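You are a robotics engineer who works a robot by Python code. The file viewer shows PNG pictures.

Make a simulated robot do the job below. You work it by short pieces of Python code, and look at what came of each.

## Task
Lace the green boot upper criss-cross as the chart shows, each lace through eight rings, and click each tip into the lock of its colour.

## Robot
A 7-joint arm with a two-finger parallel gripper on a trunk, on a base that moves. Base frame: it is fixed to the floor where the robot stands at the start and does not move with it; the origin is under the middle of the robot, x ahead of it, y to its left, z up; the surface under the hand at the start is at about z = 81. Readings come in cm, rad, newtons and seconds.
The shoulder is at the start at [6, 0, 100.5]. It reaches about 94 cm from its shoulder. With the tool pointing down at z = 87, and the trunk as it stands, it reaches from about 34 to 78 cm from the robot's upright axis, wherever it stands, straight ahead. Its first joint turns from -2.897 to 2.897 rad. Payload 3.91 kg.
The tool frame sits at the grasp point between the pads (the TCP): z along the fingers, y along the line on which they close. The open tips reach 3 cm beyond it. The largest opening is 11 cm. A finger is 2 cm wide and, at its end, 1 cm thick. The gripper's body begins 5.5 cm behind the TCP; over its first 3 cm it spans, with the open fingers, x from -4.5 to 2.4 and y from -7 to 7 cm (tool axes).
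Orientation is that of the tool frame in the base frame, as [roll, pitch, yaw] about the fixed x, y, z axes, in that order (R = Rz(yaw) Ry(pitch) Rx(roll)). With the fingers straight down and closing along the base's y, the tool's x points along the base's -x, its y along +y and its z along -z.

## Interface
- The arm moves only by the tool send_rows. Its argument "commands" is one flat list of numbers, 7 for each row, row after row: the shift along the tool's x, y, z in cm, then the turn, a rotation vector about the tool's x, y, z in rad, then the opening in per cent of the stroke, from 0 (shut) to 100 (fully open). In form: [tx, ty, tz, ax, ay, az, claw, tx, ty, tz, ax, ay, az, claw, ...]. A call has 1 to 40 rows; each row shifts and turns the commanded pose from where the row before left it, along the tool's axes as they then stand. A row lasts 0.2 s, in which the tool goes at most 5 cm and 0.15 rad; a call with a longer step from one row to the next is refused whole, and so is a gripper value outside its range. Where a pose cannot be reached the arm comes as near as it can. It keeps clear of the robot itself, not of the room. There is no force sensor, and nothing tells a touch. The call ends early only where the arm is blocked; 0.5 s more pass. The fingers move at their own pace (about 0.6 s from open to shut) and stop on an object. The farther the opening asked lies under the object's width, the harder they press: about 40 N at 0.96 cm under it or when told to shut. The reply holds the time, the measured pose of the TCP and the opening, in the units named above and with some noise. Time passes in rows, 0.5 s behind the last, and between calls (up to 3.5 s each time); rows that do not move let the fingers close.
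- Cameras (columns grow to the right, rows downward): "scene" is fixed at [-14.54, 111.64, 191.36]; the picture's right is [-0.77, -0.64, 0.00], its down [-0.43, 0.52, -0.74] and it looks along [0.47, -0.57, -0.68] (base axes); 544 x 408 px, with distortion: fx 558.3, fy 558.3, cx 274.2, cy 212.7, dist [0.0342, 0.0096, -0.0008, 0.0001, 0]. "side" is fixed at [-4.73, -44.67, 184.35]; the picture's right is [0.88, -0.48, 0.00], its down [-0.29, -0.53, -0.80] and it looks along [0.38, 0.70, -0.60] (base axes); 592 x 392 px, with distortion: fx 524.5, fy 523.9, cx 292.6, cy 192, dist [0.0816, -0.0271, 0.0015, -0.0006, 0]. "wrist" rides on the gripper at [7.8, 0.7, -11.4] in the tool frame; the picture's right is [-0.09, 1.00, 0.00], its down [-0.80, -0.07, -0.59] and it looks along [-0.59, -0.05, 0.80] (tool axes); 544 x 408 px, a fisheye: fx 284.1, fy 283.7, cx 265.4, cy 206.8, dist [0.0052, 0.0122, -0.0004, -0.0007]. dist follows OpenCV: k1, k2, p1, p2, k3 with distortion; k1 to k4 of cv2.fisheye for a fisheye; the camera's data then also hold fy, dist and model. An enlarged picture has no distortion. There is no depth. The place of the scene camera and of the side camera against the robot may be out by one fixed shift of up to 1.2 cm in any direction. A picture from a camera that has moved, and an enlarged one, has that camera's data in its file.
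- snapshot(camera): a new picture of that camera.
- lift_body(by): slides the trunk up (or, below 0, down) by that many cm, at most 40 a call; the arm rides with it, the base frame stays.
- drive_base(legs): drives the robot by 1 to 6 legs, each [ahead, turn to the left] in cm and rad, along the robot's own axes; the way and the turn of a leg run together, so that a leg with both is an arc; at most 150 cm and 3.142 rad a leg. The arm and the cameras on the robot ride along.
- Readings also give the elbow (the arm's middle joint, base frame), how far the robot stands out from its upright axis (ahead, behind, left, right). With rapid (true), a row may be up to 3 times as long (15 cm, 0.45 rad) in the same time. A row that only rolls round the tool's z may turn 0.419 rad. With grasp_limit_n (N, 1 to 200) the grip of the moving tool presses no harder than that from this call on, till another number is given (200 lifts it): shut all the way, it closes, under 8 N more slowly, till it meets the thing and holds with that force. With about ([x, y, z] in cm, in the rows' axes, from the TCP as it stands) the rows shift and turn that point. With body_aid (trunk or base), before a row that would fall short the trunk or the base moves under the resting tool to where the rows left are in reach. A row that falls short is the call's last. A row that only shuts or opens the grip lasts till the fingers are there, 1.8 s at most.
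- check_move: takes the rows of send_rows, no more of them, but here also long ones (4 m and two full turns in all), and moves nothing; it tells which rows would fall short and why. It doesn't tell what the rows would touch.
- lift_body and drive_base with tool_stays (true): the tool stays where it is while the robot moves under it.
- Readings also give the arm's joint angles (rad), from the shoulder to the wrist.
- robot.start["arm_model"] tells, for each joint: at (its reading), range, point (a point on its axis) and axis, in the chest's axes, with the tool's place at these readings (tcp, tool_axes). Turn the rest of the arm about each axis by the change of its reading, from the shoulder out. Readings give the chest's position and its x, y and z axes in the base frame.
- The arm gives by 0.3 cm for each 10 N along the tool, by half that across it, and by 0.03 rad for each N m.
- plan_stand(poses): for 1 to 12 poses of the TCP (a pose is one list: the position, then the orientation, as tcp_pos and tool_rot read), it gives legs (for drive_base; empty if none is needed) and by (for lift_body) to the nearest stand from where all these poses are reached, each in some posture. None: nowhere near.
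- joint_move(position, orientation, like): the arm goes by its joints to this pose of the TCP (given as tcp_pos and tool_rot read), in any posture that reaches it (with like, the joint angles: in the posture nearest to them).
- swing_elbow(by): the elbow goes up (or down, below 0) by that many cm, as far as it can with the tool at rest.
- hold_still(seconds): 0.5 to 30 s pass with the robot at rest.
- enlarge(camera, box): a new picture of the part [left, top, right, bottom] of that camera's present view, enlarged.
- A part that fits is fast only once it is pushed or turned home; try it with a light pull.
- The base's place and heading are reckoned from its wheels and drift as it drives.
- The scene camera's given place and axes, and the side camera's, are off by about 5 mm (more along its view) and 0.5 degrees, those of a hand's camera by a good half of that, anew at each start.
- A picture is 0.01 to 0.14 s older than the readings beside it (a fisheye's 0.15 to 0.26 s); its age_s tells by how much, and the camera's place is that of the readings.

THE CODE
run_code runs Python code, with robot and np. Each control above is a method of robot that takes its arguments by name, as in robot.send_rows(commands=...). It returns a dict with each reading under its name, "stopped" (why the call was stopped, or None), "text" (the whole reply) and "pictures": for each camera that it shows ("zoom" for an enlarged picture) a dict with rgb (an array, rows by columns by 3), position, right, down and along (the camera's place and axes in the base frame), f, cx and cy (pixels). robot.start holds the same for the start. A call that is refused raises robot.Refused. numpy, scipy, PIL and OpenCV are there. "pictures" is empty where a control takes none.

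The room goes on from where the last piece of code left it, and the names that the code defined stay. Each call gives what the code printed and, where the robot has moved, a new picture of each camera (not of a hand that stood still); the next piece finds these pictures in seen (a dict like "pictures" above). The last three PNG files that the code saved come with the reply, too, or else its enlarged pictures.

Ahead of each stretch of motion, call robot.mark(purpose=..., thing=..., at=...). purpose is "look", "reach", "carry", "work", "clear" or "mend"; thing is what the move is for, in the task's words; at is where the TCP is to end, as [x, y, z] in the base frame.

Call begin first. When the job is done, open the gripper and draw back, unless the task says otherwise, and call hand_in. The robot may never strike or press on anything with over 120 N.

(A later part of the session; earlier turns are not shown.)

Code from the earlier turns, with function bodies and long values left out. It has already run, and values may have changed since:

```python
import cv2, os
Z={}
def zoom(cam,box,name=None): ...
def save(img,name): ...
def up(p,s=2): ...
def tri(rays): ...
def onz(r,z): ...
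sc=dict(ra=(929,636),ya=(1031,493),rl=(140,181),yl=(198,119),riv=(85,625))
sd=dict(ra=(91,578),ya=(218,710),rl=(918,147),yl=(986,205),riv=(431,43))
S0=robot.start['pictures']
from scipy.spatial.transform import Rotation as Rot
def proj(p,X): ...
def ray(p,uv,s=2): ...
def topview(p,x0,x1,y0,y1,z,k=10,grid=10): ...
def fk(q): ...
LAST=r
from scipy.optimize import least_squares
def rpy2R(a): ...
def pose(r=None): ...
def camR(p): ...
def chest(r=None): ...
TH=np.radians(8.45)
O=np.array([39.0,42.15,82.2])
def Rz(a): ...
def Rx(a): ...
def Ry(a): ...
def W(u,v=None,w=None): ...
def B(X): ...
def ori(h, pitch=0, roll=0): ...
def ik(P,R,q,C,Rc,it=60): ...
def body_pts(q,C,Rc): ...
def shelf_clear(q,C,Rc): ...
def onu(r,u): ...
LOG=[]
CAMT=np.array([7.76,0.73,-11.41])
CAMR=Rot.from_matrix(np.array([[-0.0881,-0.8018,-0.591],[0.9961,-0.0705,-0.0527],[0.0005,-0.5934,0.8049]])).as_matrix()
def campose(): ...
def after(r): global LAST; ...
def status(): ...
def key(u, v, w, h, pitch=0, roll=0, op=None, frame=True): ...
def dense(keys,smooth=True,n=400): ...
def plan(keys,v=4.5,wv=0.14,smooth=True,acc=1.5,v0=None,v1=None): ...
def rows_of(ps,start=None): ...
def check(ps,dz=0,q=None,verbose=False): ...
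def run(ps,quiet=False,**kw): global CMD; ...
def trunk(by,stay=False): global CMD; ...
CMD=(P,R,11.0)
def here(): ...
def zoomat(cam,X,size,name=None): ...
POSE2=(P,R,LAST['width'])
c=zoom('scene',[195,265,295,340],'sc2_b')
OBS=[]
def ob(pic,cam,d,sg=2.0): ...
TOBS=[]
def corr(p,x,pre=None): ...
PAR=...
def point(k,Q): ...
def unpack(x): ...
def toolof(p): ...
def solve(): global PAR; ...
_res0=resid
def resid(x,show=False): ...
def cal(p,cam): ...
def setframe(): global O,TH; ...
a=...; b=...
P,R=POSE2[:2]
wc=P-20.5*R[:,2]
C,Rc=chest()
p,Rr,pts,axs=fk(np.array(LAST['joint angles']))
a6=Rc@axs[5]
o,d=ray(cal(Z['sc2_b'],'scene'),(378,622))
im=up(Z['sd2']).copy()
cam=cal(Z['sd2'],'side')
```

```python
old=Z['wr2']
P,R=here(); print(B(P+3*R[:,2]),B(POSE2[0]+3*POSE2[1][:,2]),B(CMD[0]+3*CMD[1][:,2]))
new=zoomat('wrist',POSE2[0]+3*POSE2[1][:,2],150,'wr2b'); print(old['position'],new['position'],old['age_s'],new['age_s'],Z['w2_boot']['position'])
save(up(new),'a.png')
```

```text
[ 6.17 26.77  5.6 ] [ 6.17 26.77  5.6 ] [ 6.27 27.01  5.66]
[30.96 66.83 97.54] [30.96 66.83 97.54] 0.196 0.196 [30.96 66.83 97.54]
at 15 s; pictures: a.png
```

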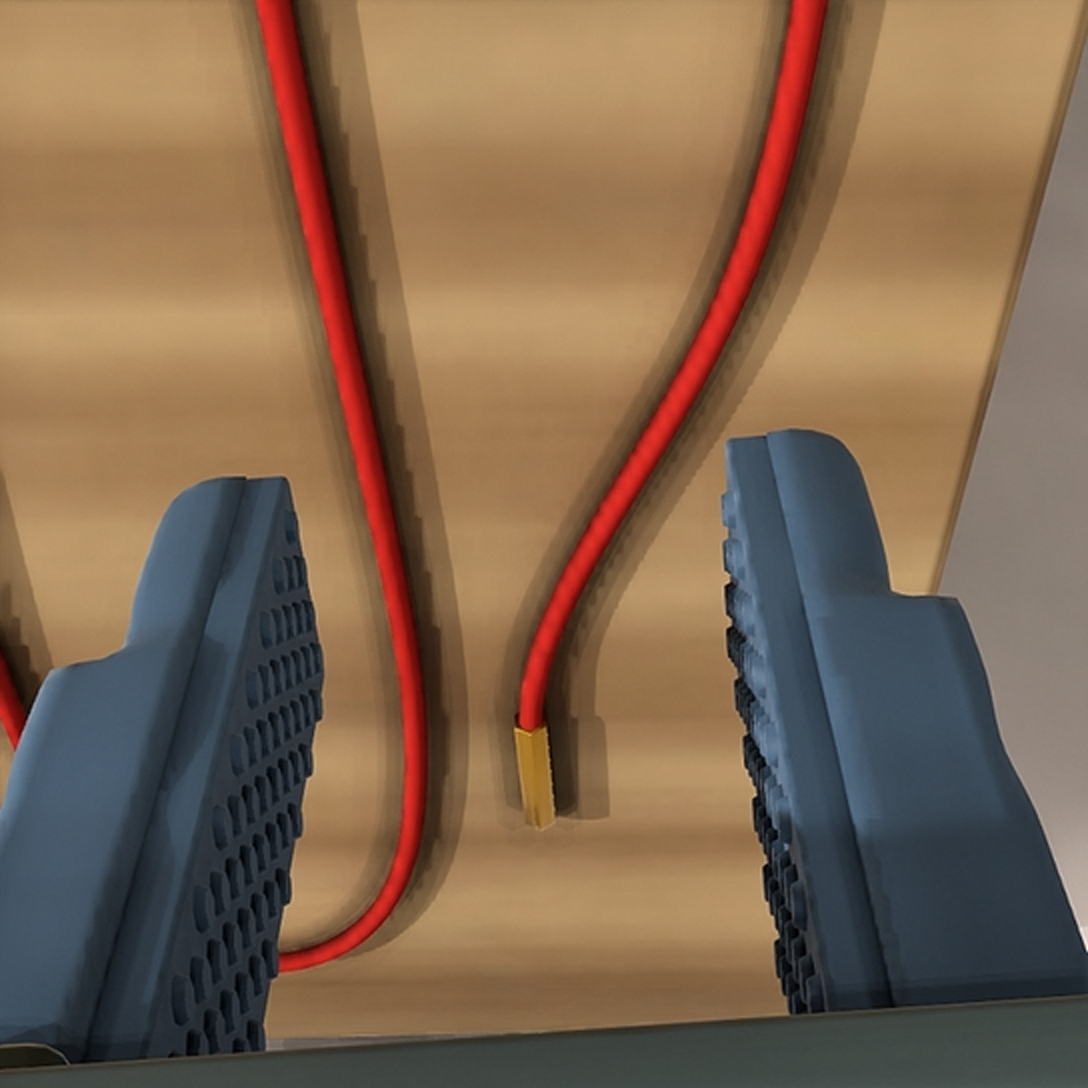

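```python
SH=dict(u=12.6,w0=30.4,w1=31.9,v1=26.0,wall=27.5)
def body_pts(q,C,Rc):
    p,Rr,pts,axs=fk(q); out=[]
    wr=pts[5]; a6=axs[5]; a5=axs[4]; b=np.cross(a6,a5); an=np.linspace(0,2*np.pi,24,endpoint=False)
    for s_ in (-3.2,3.2): out+= [wr+a6*s_+3.7*(np.cos(t)*a5+np.sin(t)*b) for t in an]
    for s_ in (-4.2,5.5,-5.5): out+= [wr+a6*s_]
    for l in np.arange(4,36,1.5):
        out+=[wr-a5*l+a6*i*3.2+b*j*3.5 for i in(-1,1) for j in(-1,1)]+[wr-a5*l+b*j*4.5 for j in (-1,1) if l>5]
    for X in [(x,y,z) for x in(-4.5,2.4) for y in(-7,7) for z in(-5.5,-12)]+[(x,y,z) for x in(7,10.8) for y in(-1,2.5) for z in(-10.5,-14)]: out.append(p+Rr@np.array(X))
    return np.array(out)@Rc.T+C
def rest(ps,n=2): return ps+[ps[-1]]*n
ps=rest(plan([key(16.8,27.3,0.3,4,pitch=0,op=1.6)])); check(ps); check(ps,dz=5)
print(robot.check_move(commands=rows_of(ps))['text'])
ps2=rest(plan([key(17.5,27.2,-1.2,4,pitch=0,op=1.6)])); check(ps2)
print(robot.check_move(commands=rows_of(ps2))['text'])
```

```text
rows 8 ikerr 0.00 shelf 1.5 wall 5.7 dq 0.20 lim 0.39 q6min 1.14 q end [-0.34  0.87  0.01  0.65 -0.    1.62  0.57]
rows 8 ikerr 0.00 shelf 1.3 wall 5.7 dq 0.19 lim 0.55 q6min 1.02 q end [-0.34  0.85  0.01  0.83 -0.    1.46  0.57]
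every row is in reach
rows 8 ikerr 0.00 shelf 1.9 wall 5.0 dq 0.20 lim 0.41 q6min 1.14 q end [-0.33  0.89  0.01  0.66 -0.    1.59  0.56]
every row is in reach
at 15 s; pictures: scene, wrist, side
```

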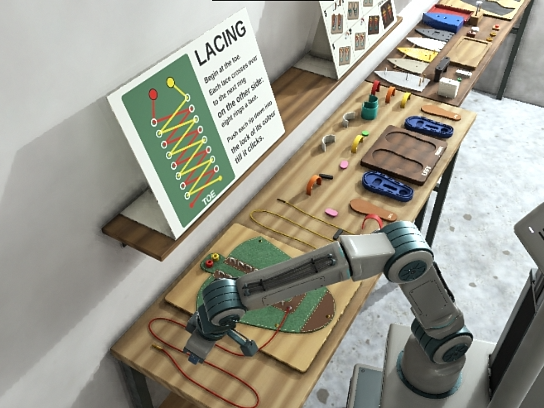

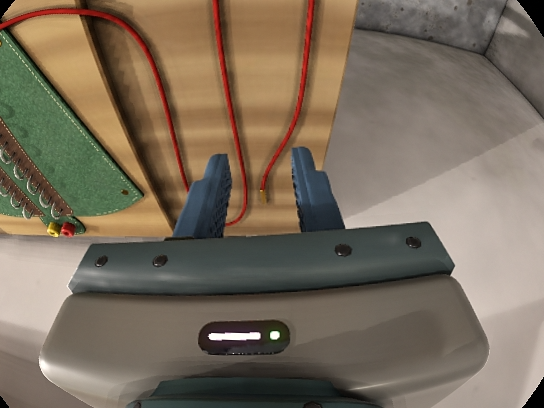

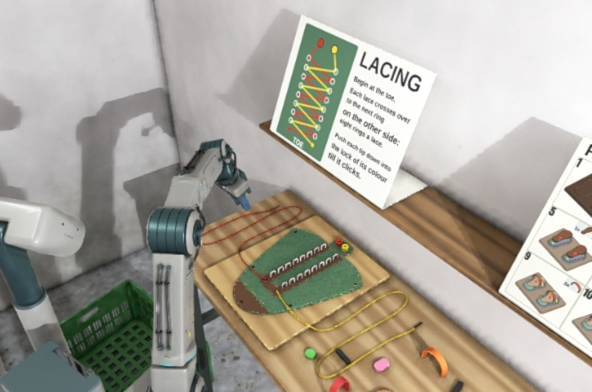

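```python
ps=rest(plan([key(12.5,27.3,1.2,4,pitch=11,op=1.6),key(16.6,27.4,0.3,4,pitch=0,op=1.6)],v=3,wv=0.1,acc=1.0)); check(ps)
run(ps)
P,R=here(); POSE3=(P,R,LAST['width'],np.array(LAST['joint angles']))
save(up(zoomat('scene',P+2*R[:,2],90,'sc3')),'a.png'); save(up(zoomat('side',P+2*R[:,2],98,'sd3')),'b.png'); save(up(zoomat('wrist',P+3*R[:,2],100,'wr3')),'c.png')
_=zoom('wrist',[0,60,200,260],'w3_boot')
```

```text
rows 9 ikerr 0.00 shelf 2.4 wall 5.9 dq 0.19 lim 0.39 q6min 1.12 q end [-0.34  0.87  0.01  0.66 -0.    1.61  0.57]
t 17.1 stop None tipB [16.51 27.37  0.28] err [-0.1  -0.05 -0.02] rd [-0.11  0.   -0.01] rot err [-0.005, -0.002, 0.002] w 1.61 q [-0.34  0.87 -0.01  0.66  0.01  1.61  0.57] chest z 77.86 shelf [2.3 5.9]
at 17 s; pictures: scene, wrist, side, a.png, b.png, c.png
```

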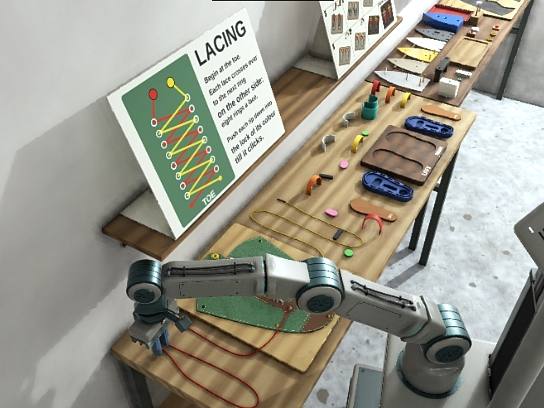

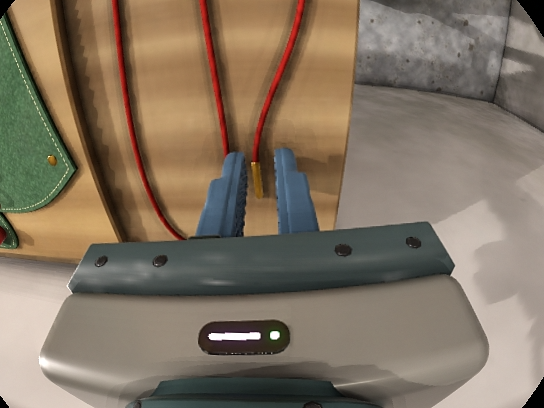

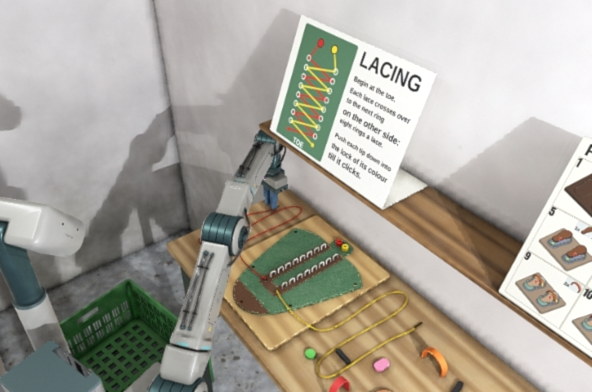

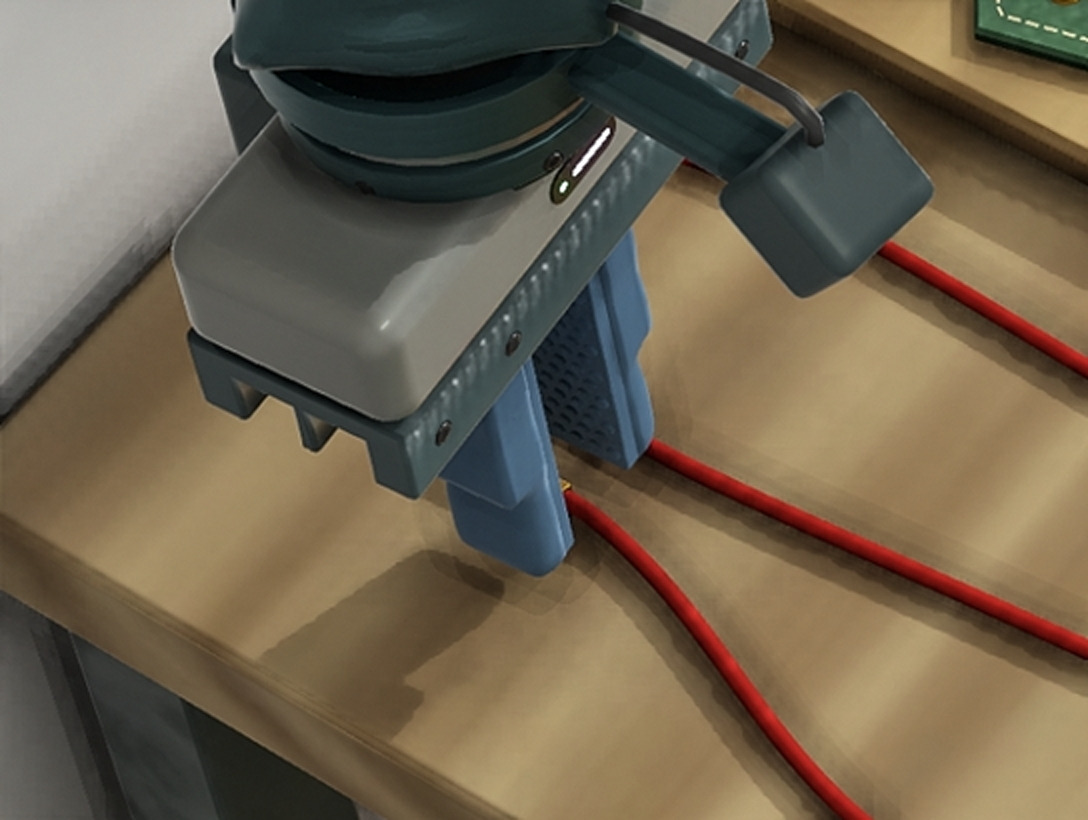

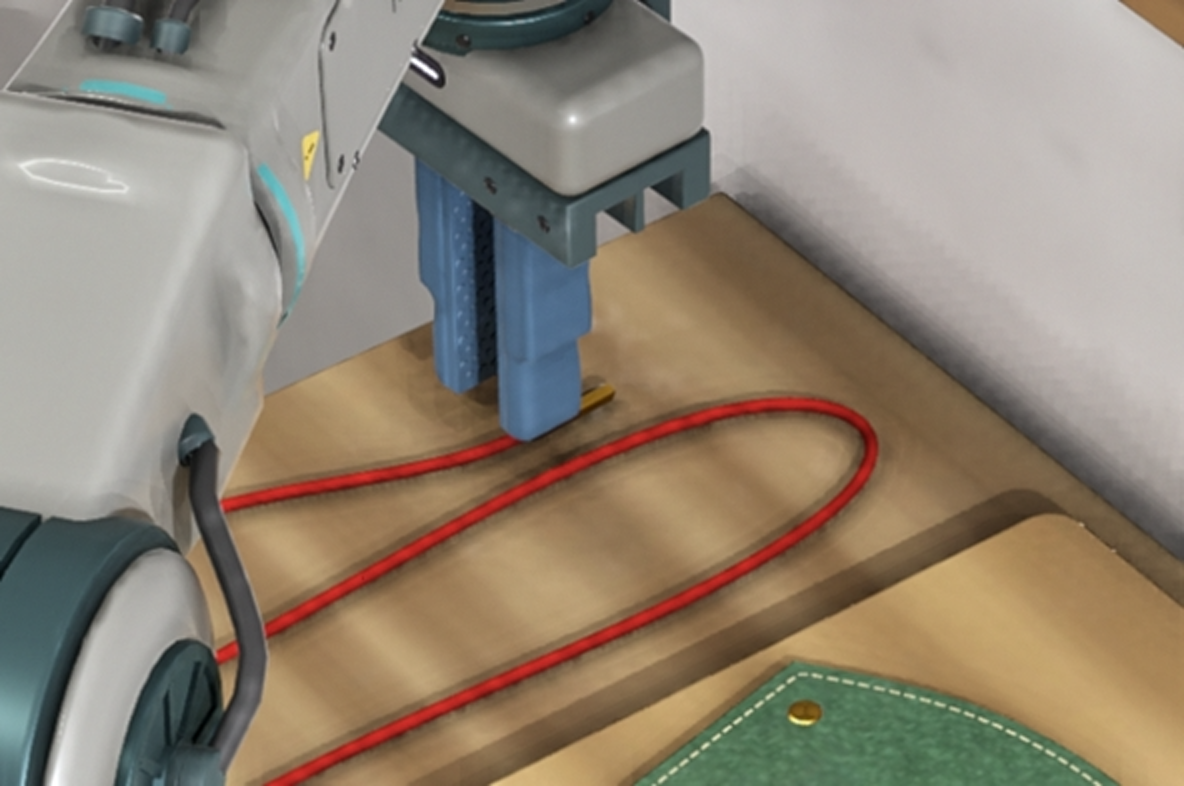

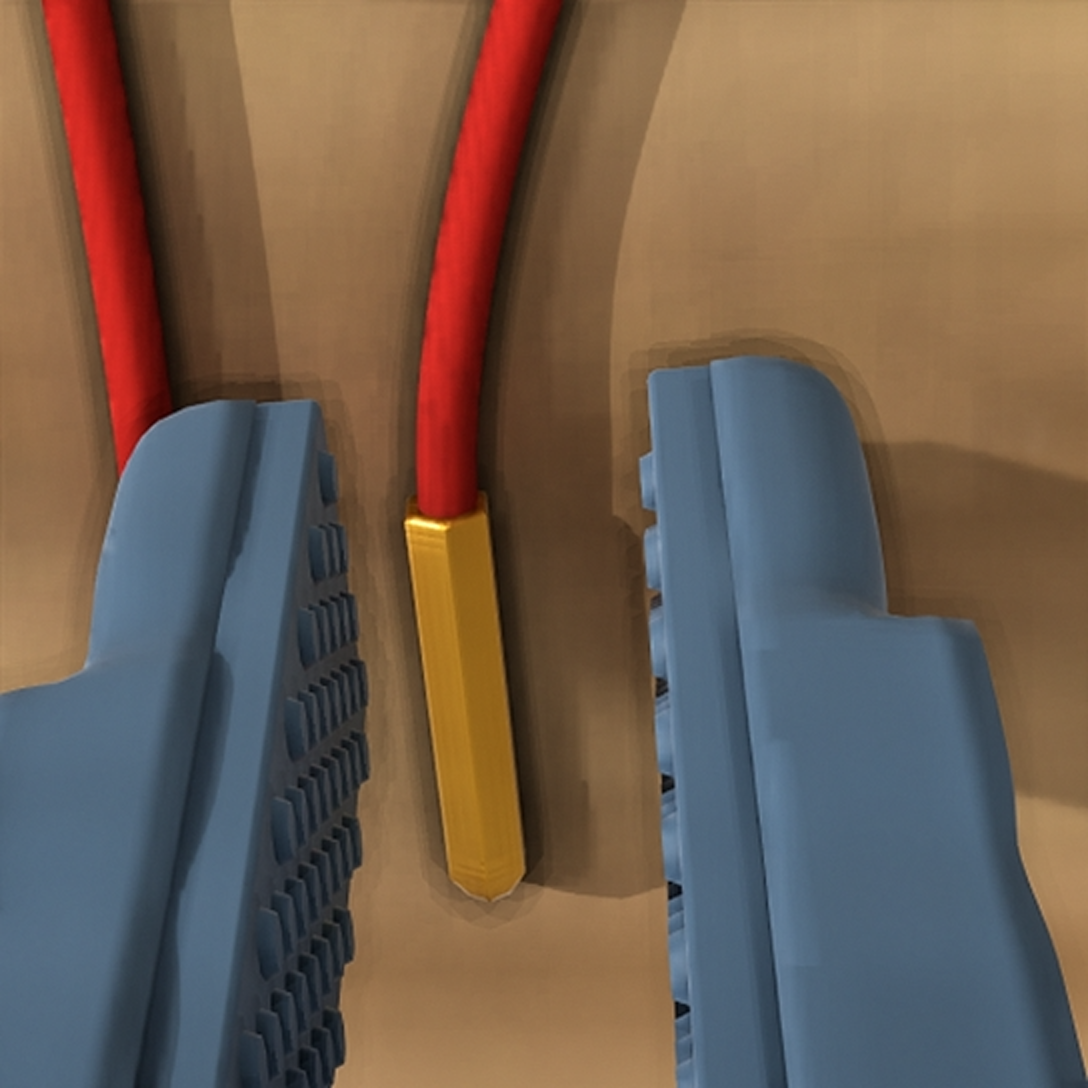

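```python
ob('wr3','wrist',dict(rr=(446,510),rn=(487,874)),4)
TOBS=[t for t in TOBS if t[0]!='wr2']+[('wr3',1.61,(1,-1),(317,401)),('wr3',1.61,(1,1),(649,372))]
PAR['scr']=np.array([2.4,5.6,3.3,-6.2]); PAR['v2']=np.zeros(3)
SOBS=[('w1_fing','wrist',None,(-1,2),(131,800),2),('w1_fing','wrist',None,(1,2),(768,759),2),('w1_fing','wrist',None,(1,1),(1042,741),2),('w1_boot','wrist',None,(-1,1),(722,987),4),
 ('sc3','scene',POSE3,(1,1),(444,433),2),('sc3','scene',POSE3,(1,2),(513,343),2),('sc3','scene',POSE3,(-1,1),(742,47),2),('sd3','side',POSE3,(-1,1),(544,223),2),('sd3','side',POSE3,(-1,2),(490,185),2)]
def resid(x,show=False):
    Q=unpack(x); out=[]; cams={}
    for pic,cam,k,uv,sg in OBS:
        if pic not in cams:
            cams[pic]=corr(Z[pic],Q['wrist' if cam=='w0' else cam],Q['w0'] if cam=='w0' else None)
            if pic in('wr2','w2_boot','w2_b2'): cams[pic]['position']=cams[pic]['position']+Q['v2']
        e=(proj(cams[pic],point(k,Q))*2+.5-uv); out+=list(e/sg)
        if show and np.abs(e/sg).max()>1.5: print(pic,k,e)
    for pic,wd,sgn,uv in TOBS:
        P,R=toolof(Z[pic]); X=P+R@np.array([sgn[0]*Q['fg'][0],sgn[1]*(wd/2+Q['fg'][1]),3]); e=proj(corr(Z[pic],Q['wrist']),X)*2+.5-uv; out+=list(e/3)
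        if show: print(pic,sgn,e)
    for pic,cam,ps_,(sg_,i),uv,sg in SOBS:
        P,R=toolof(Z[pic]) if ps_ is None else ps_[:2]; s_=Q['scr']; e=proj(corr(Z[pic],Q[cam]),P+R@np.array([s_[0],sg_*s_[i],s_[3]]))*2+.5-uv; out+=list(e/sg)
        if show: print(pic,sg_,i,e)
    for c in('scene','side'): out+=list(Q[c][:3]/1.5)+list(Q[c][3:]/0.015)
    out+=list(Q['wrist'][:3]/0.25)+list(Q['wrist'][3:]/0.005)+list(Q['w0']/[1.5,1.5,0.02])+[(Q['geo'][0]-2.5)/0.02,(Q['rn'][2]-Q['rr'][2])/0.03,(Q['yn'][2]-Q['yr'][2])/0.03,(Q['yn'][2]-Q['rn'][2])/0.03,(Q['scr'][0]-2.42)/0.05]+list(Q['v2']/0.1)
    return np.array(out)
solve(); setframe()
for k in('rn','rr','yn','yr'): print(k,B(PAR[k]))
print('tip',B(CMD[0]+3*CMD[1][:,2]))
save(up(Z['w3_boot']),'a.png')
```

```text
sc_boot rl [-1.28  3.34]
w1_boot RB [1.39 3.08]
w1_boot L1 [ 2.37 -3.08]
sc_red rr [-5.04  0.97]
wr2 rr [ 0.75 -6.68]
w1_fing (1, -1) [ 1.17 -1.06]
w1_fing (-1, -1) [-0.34 -1.13]
w1_fing (1, 1) [-1.12  2.44]
w1_fing (-1, 1) [-1.28  2.96]
wr3 (1, -1) [-0.96 -1.07]
wr3 (1, 1) [0.34 1.02]
w1_fing -1 2 [ 0.44 -1.02]
w1_fing 1 2 [ 0.83 -0.03]
w1_fing 1 1 [0.77 0.77]
w1_boot -1 1 [-1.32 -2.25]
sc3 1 1 [-0.36 -4.28]
sc3 1 2 [ 0.42 -2.45]
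sc3 -1 1 [-0.43  5.22]
sd3 -1 1 [-0.25  0.6 ]
sd3 -1 2 [1.51 0.47]
scene [-2.06, -1.383, 1.75, -0.01, 0.015, 0.01] +- [0.433, 0.344, 0.294, 0.002, 0.003, 0.002]
side [1.242, -0.024, -0.011, -0.004, 0.005, 0.009] +- [0.476, 0.334, 0.396, 0.002, 0.003, 0.002]
wrist [0.149, 0.148, -0.126, 0.001, 0.005, 0.0] +- [0.014, 0.037, 0.087, 0.001, 0.001, 0.002]
w0 [1.481, -0.538, -0.016] +- [0.078, 0.074, 0.002]
boot [40.12, 41.326, 81.228, 0.132] +- [0.077, 0.068, 0.1, 0.002]
geo [2.5, 2.604, 0.749] +- [0.007, 0.011, 0.01]
T [-11.703, 0.039] +- [0.051, 0.046]
F [-2.51, 8.488] +- [0.027, 0.027]
Bk [15.46, 13.018] +- [0.05, 0.042]
an [-2.514, 2.586, 0.121] +- [0.03, 0.018, 0.041]
lk [22.165, 1.321, 1.253] +- [0.068, 0.034, 0.044]
rh [0.061] +- [0.028]
rn [56.171, 70.951, 80.215] +- [0.076, 0.028, 0.108]
rr [53.577, 70.442, 80.239] +- [0.063, 0.027, 0.109]
yn [64.919, 13.052, 80.211] +- [0.15, 0.155, 0.11]
yr [62.247, 12.634, 80.217] +- [0.147, 0.155, 0.113]
fg [0.949, 0.089] +- [0.028, 0.014]
scr [2.358, 4.551, 2.499, -6.481] +- [0.054, 0.033, 0.021, 0.08]
v2 [-0.048, -0.118, 0.024] +- [0.054, 0.034, 0.056]
rn [19.81 27.26 -1.01]
rr [17.17 27.09 -0.99]
yn [ 20.87 -31.29  -1.02]
yr [ 18.16 -31.35  -1.01]
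tip [16.92 27.47  0.11]
at 17 s; pictures: a.png
```

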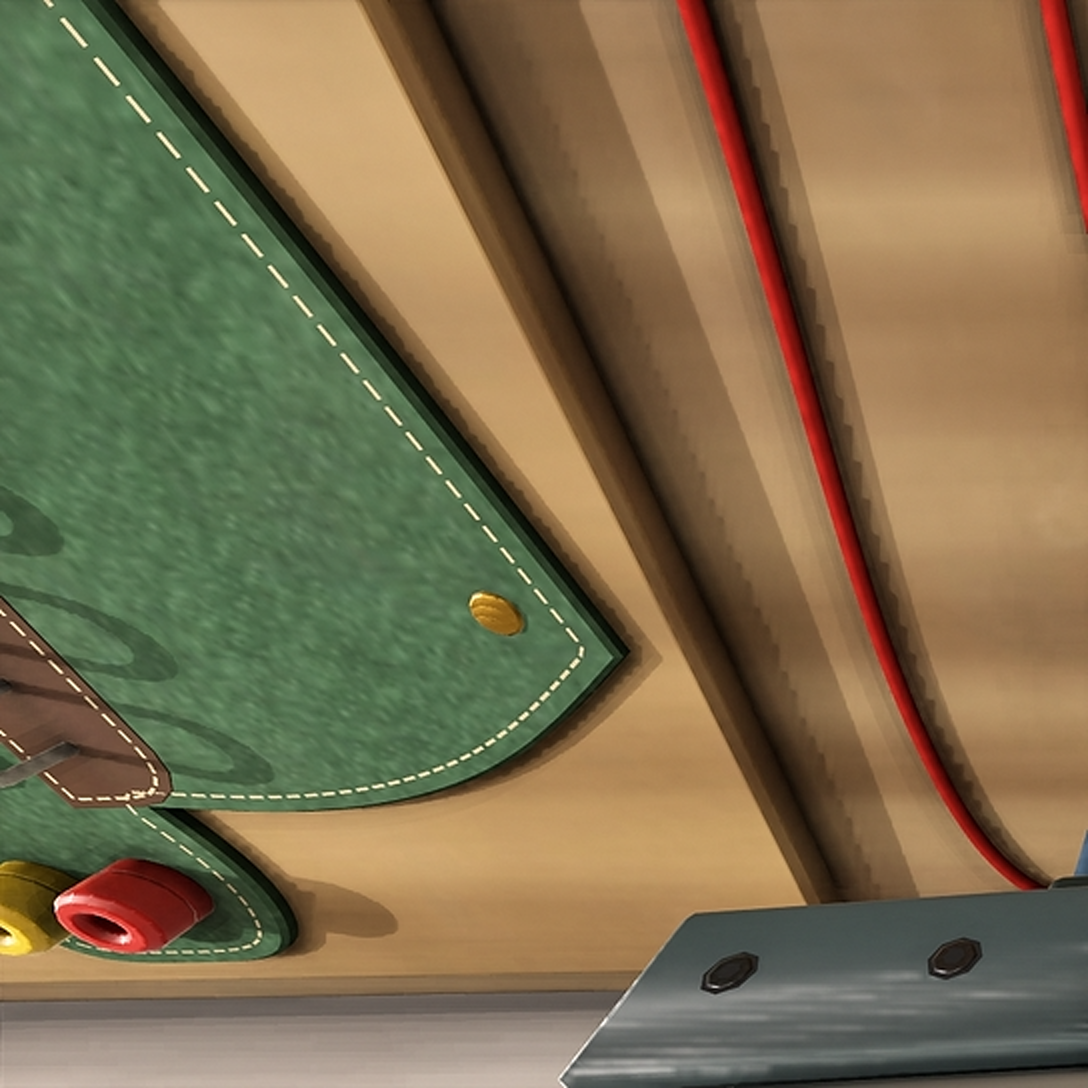

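```python
ob('w3_boot','wrist',dict(LB=(496,613),rl=(101,925)),2.5)
import io,contextlib
with contextlib.redirect_stdout(io.StringIO()): solve()
setframe(); print(PAR['boot'],B(PAR['rr']),B(PAR['rn']))
rr_=B(PAR['rr']); rn_=B(PAR['rn']); d=(rn_-rr_); d[2]=0; d/=np.linalg.norm(d); h=np.degrees(np.arctan2(d[1],d[0])); c=rr_+0.15*d+[0.05,0.03,0]; print(c,h)
def grip(op,n=1): return [(CMD[0],CMD[1],op)]*n
ps=plan([key(c[0],c[1],-0.55,h,op=1.15),key(c[0],c[1],-1.16,h,op=1.15)],v=0.6,acc=0.5)
ps=rest(ps,1); ps+=[(ps[-1][0],ps[-1][1],0)]*3
run(ps,grasp_limit_n=15)
P,R=here()
save(up(zoomat('scene',P+2*R[:,2],90)),'a.png'); save(up(zoomat('wrist',P+3*R[:,2],100,'wr4')),'c.png')
```

```text
[40.16 41.29 81.17  0.13] [17.18 27.13 -0.98] [19.82 27.29 -1.01]
[17.37 27.16 -0.98] 3.5492617662836508
t 19.2 stop None tipB [17.36 27.2  -0.64] err [-0.02  0.02  0.52] rd [-0.01 -0.05  0.46] rot err [-0.003, -0.003, 0.001] w 0.0 q [-0.34  0.87 -0.01  0.68  0.01  1.59  0.56] chest z 77.86 shelf [3.1 5.3]
at 19 s; pictures: scene, wrist, side, a.png, c.png
```

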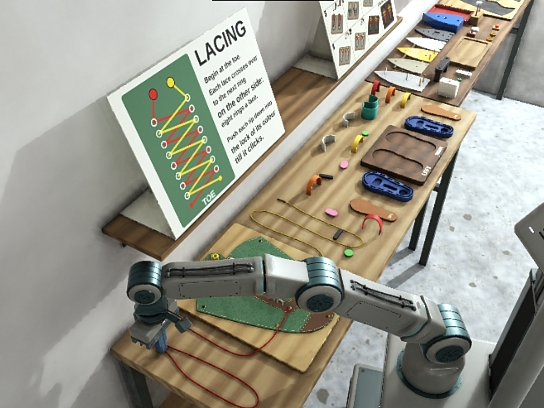

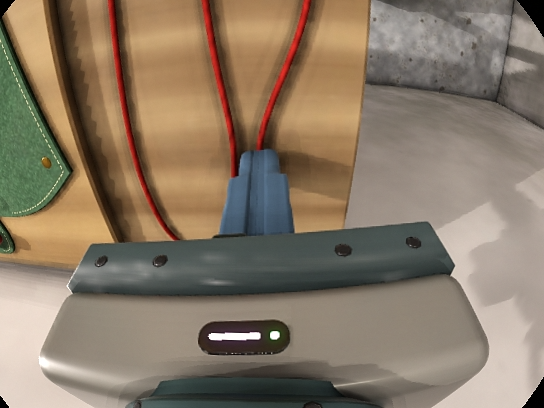

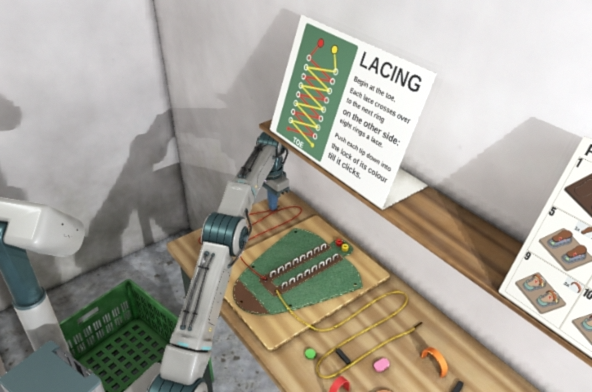

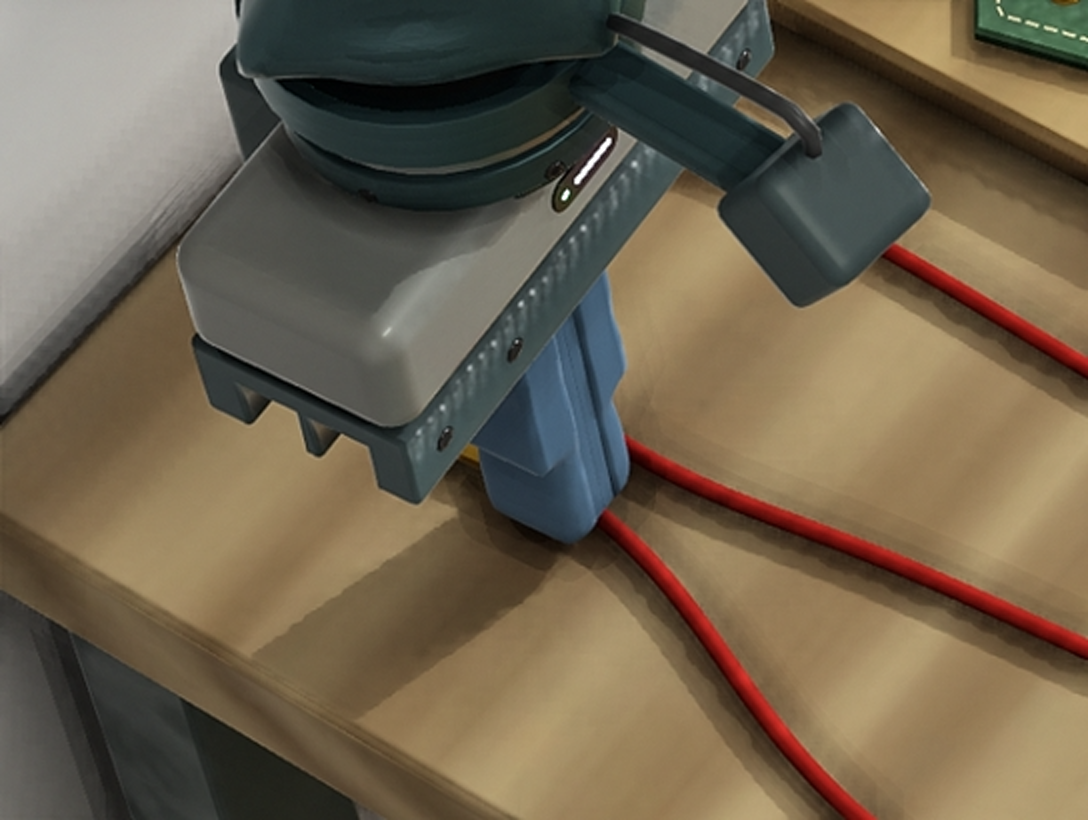

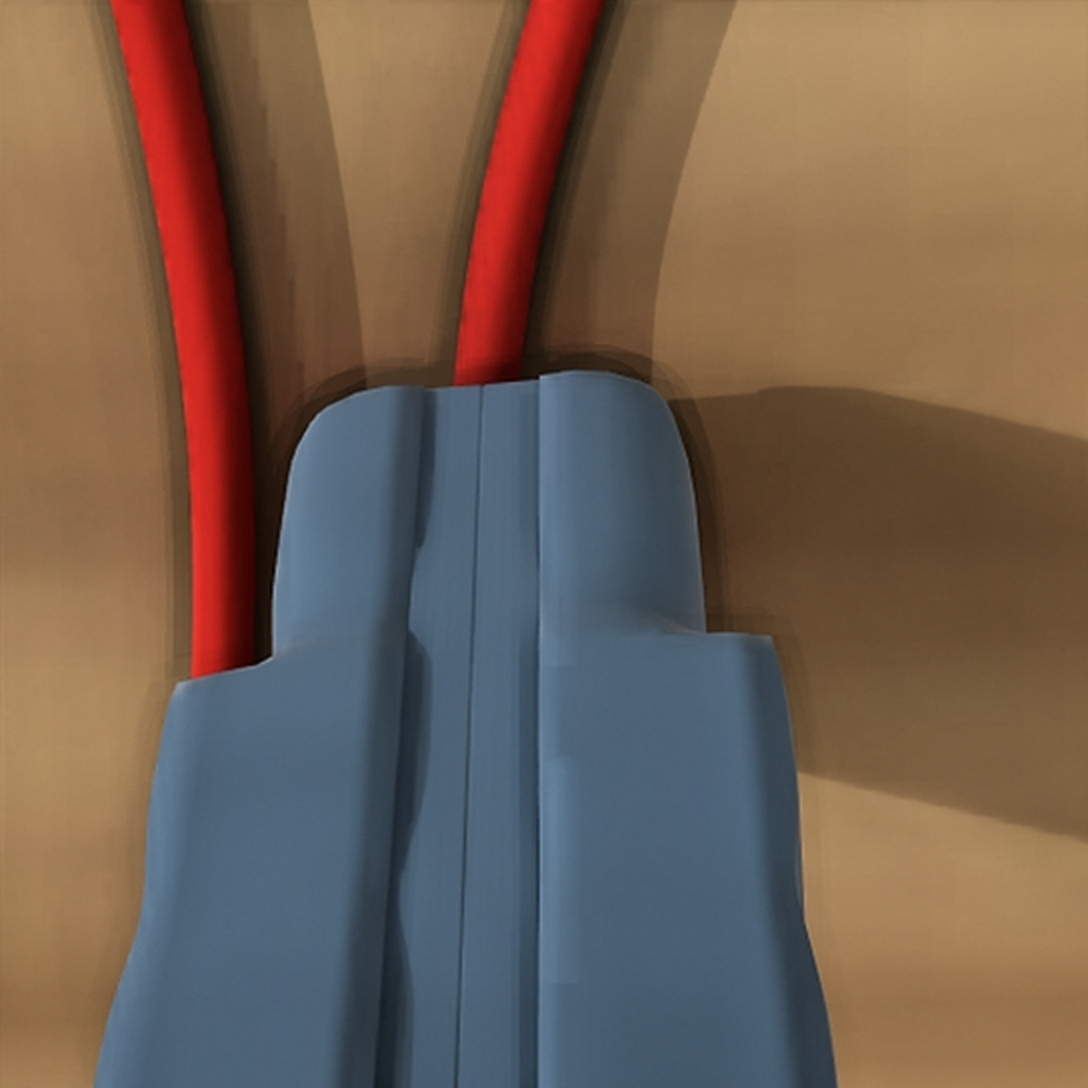

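```python
print(LAST['text'])
P,R=here(); POSE4=(P,R,0)
a=zoomat('scene',P+3*R[:,2],40,'sc4'); b=zoomat('side',P+3*R[:,2],40,'sd4')
def draw(p,cam,pts,col=(255,0,255),im=None,rad=3):
    im=up(p).copy() if im is None else im; c=cal(p,cam)
    for X in pts:
        u=proj(c,X)*2+.5; cv2.circle(im,(int(round(u[0])),int(round(u[1]))),rad,col,-1)
    return im
fp=[P+R@np.array([x,y,3]) for x in(-1,1) for y in(-1,0,1)]
save(draw(a,'scene',[PAR['rn'],PAR['rr']],(0,255,0),draw(a,'scene',fp)),'a.png'); save(draw(b,'side',[PAR['rn'],PAR['rr']],(0,255,0),draw(b,'side',fp)),'b.png')
```

```text
t: 19.2
tcp_pos: [53.79, 70.46, 83.47]
tool_rot: [3.14, 0.001, -2.95]
width: 0.0
joint angles: [-0.335, 0.869, -0.01, 0.681, 0.01, 1.59, 0.564]
elbow: [28.7, 46.43, 99.42]
joints allow a turn about the tool's z of: [2.618, -3.665]
trunk travel left (down, up): [-22.0, 39.0]
robot x, y, heading: [-0.08, 22.02, 0.426]
stands out: [73.7, 25.6, 27.7, 25.8]
chest position: [0.11, 22.27, 77.86]
chest axes: [[0.91, 0.4145, 0.0005], [-0.4145, 0.91, -0.0001], [-0.0005, -0.0001, 1.0]]
at 19 s; pictures: a.png, b.png
```

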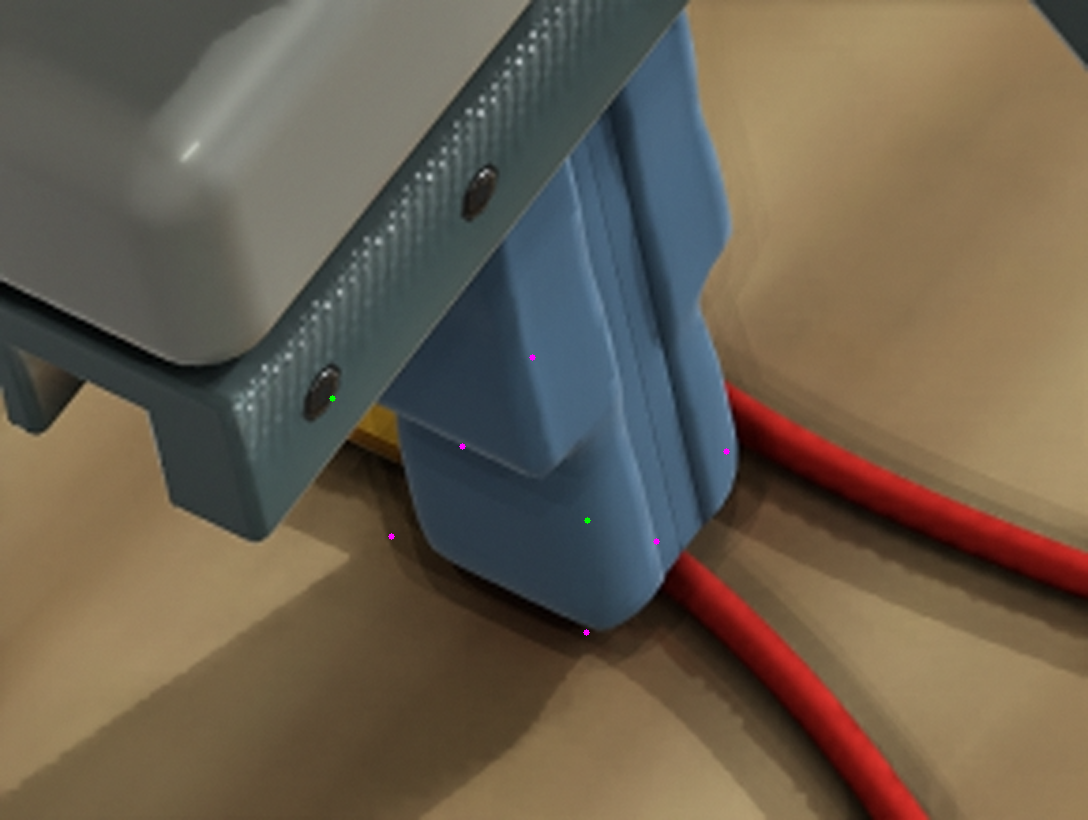

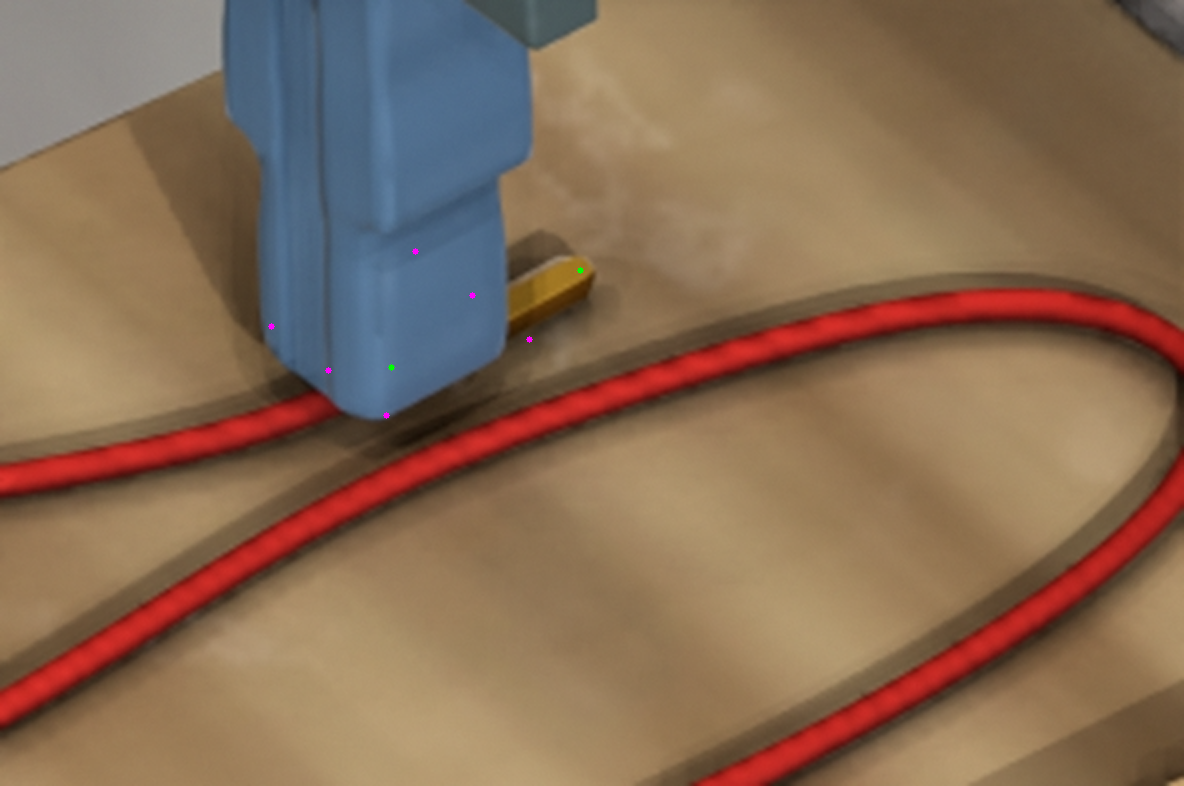

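```python
def bw(pic,cam,uv,w): 
    p=Z[pic] if isinstance(pic,str) else pic
    return B(onz(ray(cal(p,cam),uv),O[2]+w))
for uv in [(160,100),(200,300),(220,500),(222,660)]: print('strand',bw('wr4','wrist',uv,-1.02))
for uv in [(560,20),(510,200),(489,370)]: print('lace',bw('wr4','wrist',uv,-1.0))
for uv in [(300,530),(450,455),(600,400),(750,352),(900,315)]: print('strand sd',bw('sd4','side',uv,-1.02))
for uv in [(275,640),(300,440),(482,385),(690,440),(705,625)]: 
    o,d=ray(cal(Z['wr4'],'wrist'),uv); o=R.T@(o-P); d=R.T@d; print('finger',o+d*(0.95-o[0])/d[0])
print(B(P+3*R[:,2]))
```

```text
strand [14.94 25.53 -1.02]
strand [16.04 25.63 -1.02]
strand [17.24 25.63 -1.02]
strand [18.27 25.55 -1.02]
lace [14.58 27.6  -1.  ]
lace [15.52 27.31 -1.  ]
lace [16.48 27.17 -1.  ]
strand sd [14.82 25.47 -1.02]
strand sd [16.84 25.54 -1.02]
strand sd [18.68 25.33 -1.02]
strand sd [20.47 25.01 -1.02]
strand sd [22.16 24.54 -1.02]
finger [ 0.95 -0.93  0.43]
finger [ 0.95 -0.95  2.53]
finger [ 0.95 -0.    3.02]
finger [0.95 1.08 2.17]
finger [0.95 1.07 0.26]
[17.36 27.2  -0.64]
at 19 s; pictures: none, as the robot has not moved
```

```python
robot.mark(purpose='mend',thing='red lace tip',at=[float(x) for x in W(17.37,27.42,1.85)])
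k1=key(17.37,27.2,-0.5,h,op=0.0); k2=key(17.37,27.42,-0.45,h,op=1.2); k3=key(17.37,27.42,-0.85,h,op=1.2); k4=key(17.37,27.42,-1.14,h,op=1.2)
run([(k1[0],k1[1],0.6),k2,k2,k3,k4,k4])
P,R=here()
save(up(zoomat('side',P+3*R[:,2],40)),'a.png'); save(up(zoomat('wrist',P+3*R[:,2],100,'wr5')),'c.png')
```

```text
t 20.5 stop None tipB [17.39 27.42 -0.87] err [-0.   -0.02  0.27] rd [-0.02 -0.01  0.28] rot err [-0.003, -0.006, 0.002] w 1.19 q [-0.34  0.87 -0.01  0.68  0.01  1.59  0.57] chest z 77.88 shelf [3.3 5.3]
at 21 s; pictures: scene, wrist, side, a.png, c.png
```

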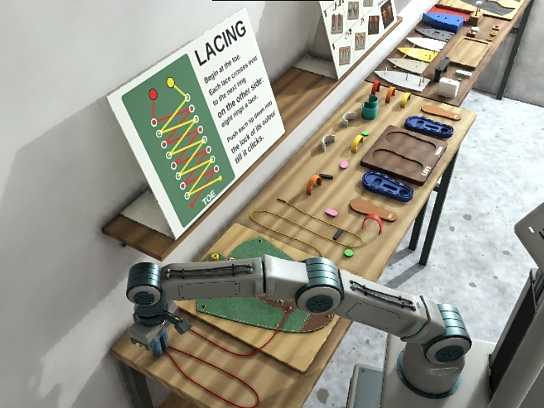

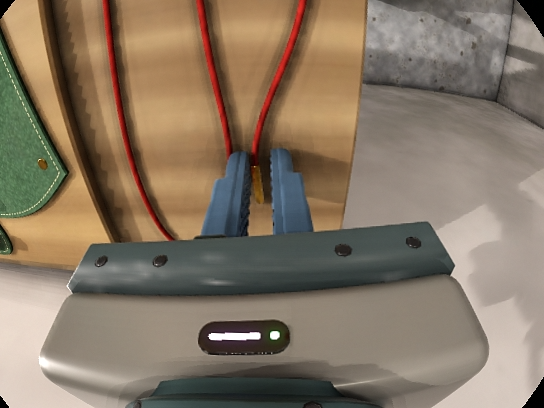

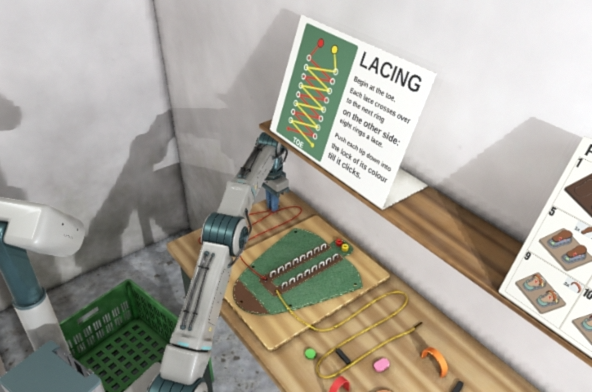

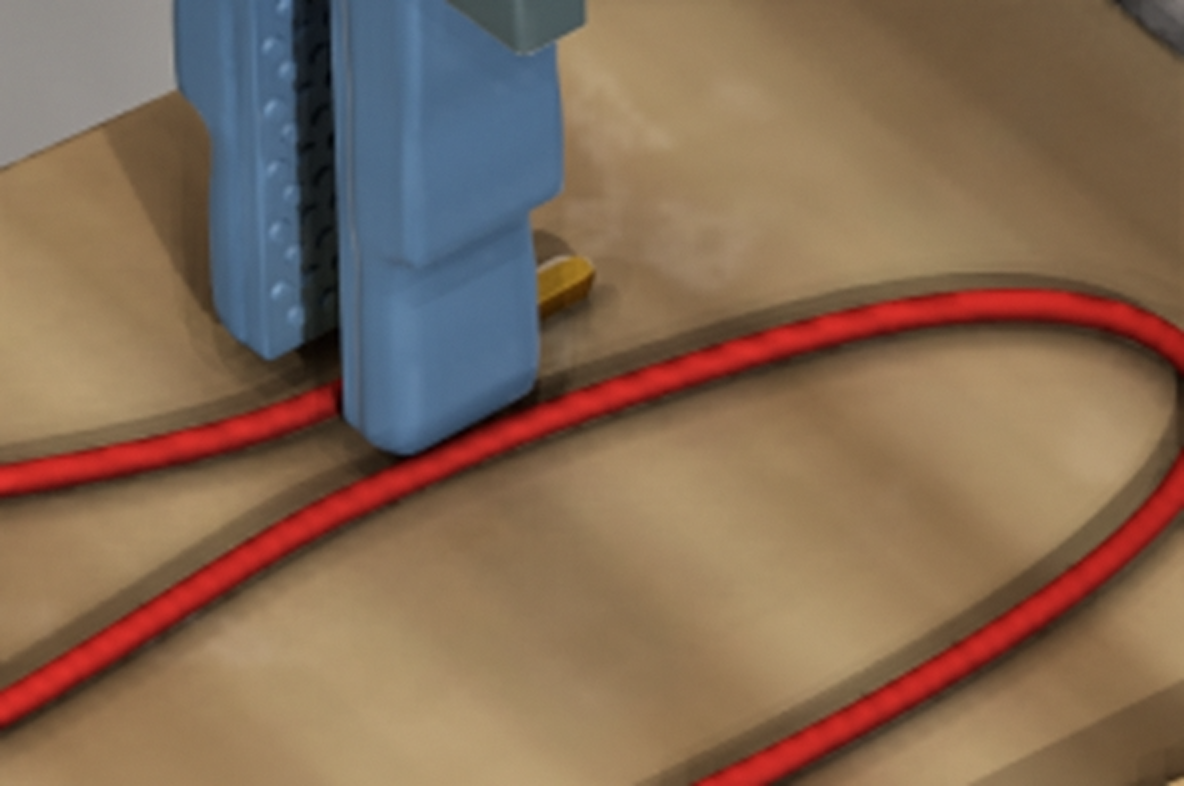

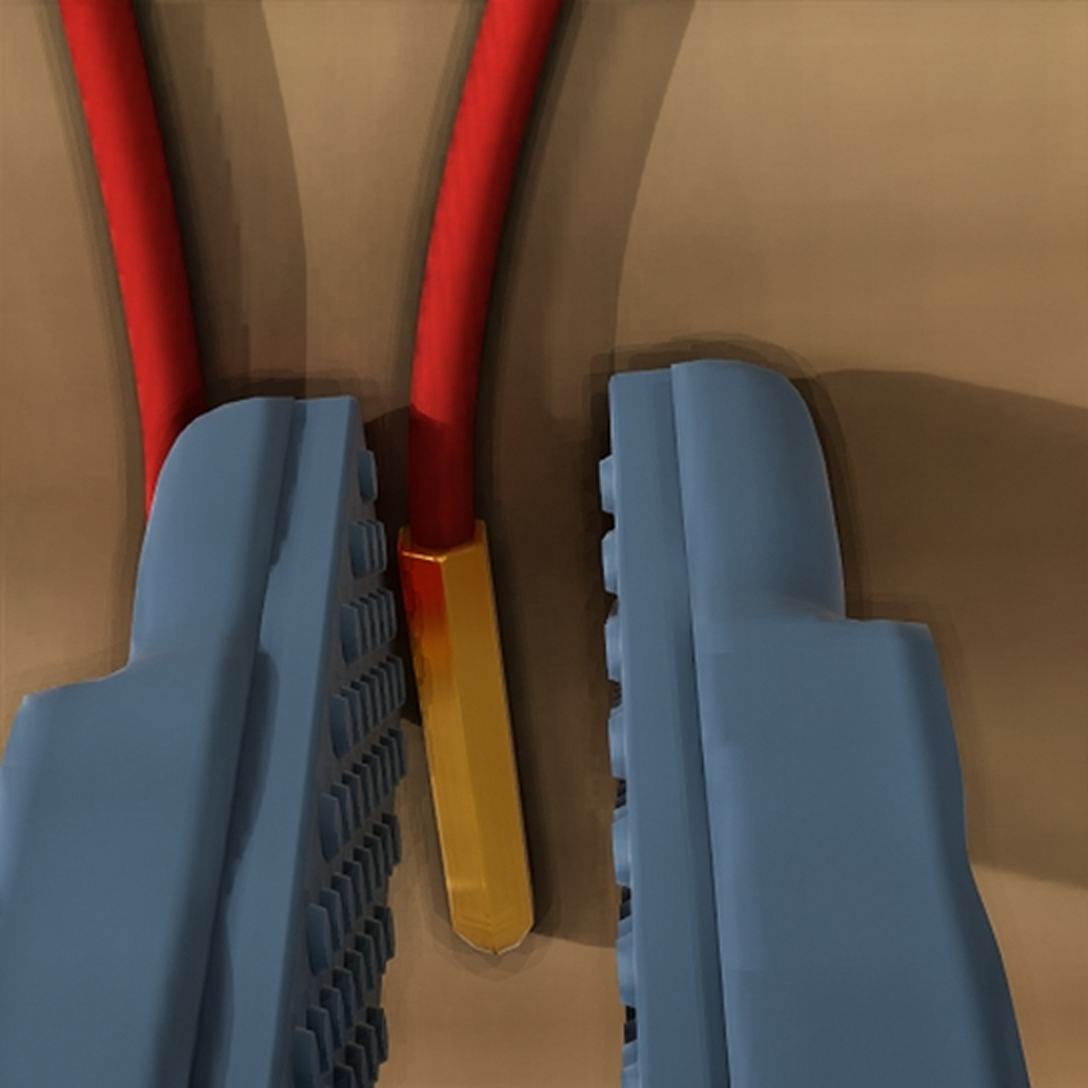

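```python
run([key(17.37,27.45,-0.82,h,op=1.2),key(17.37,27.65,-0.82,h,op=1.2),key(17.37,27.8,-0.84,h,op=1.2),key(17.37,27.8,-1.14,h,op=1.2),key(17.37,27.8,-1.14,h,op=1.2)])
P,R=here()
save(up(zoomat('side',P+3*R[:,2],40)),'a.png'); save(up(zoomat('wrist',P+3*R[:,2],100,'wr5')),'c.png')
```

```text
t 21.7 stop None tipB [17.35 27.82 -1.2 ] err [-0.03  0.01 -0.06] rd [-0.02 -0.15  0.03] rot err [-0.006, -0.005, 0.001] w 1.2 q [-0.34  0.89 -0.01  0.66  0.01  1.59  0.57] chest z 77.87 shelf [3.5 5.2]
at 22 s; pictures: scene, wrist, side, a.png, c.png
```

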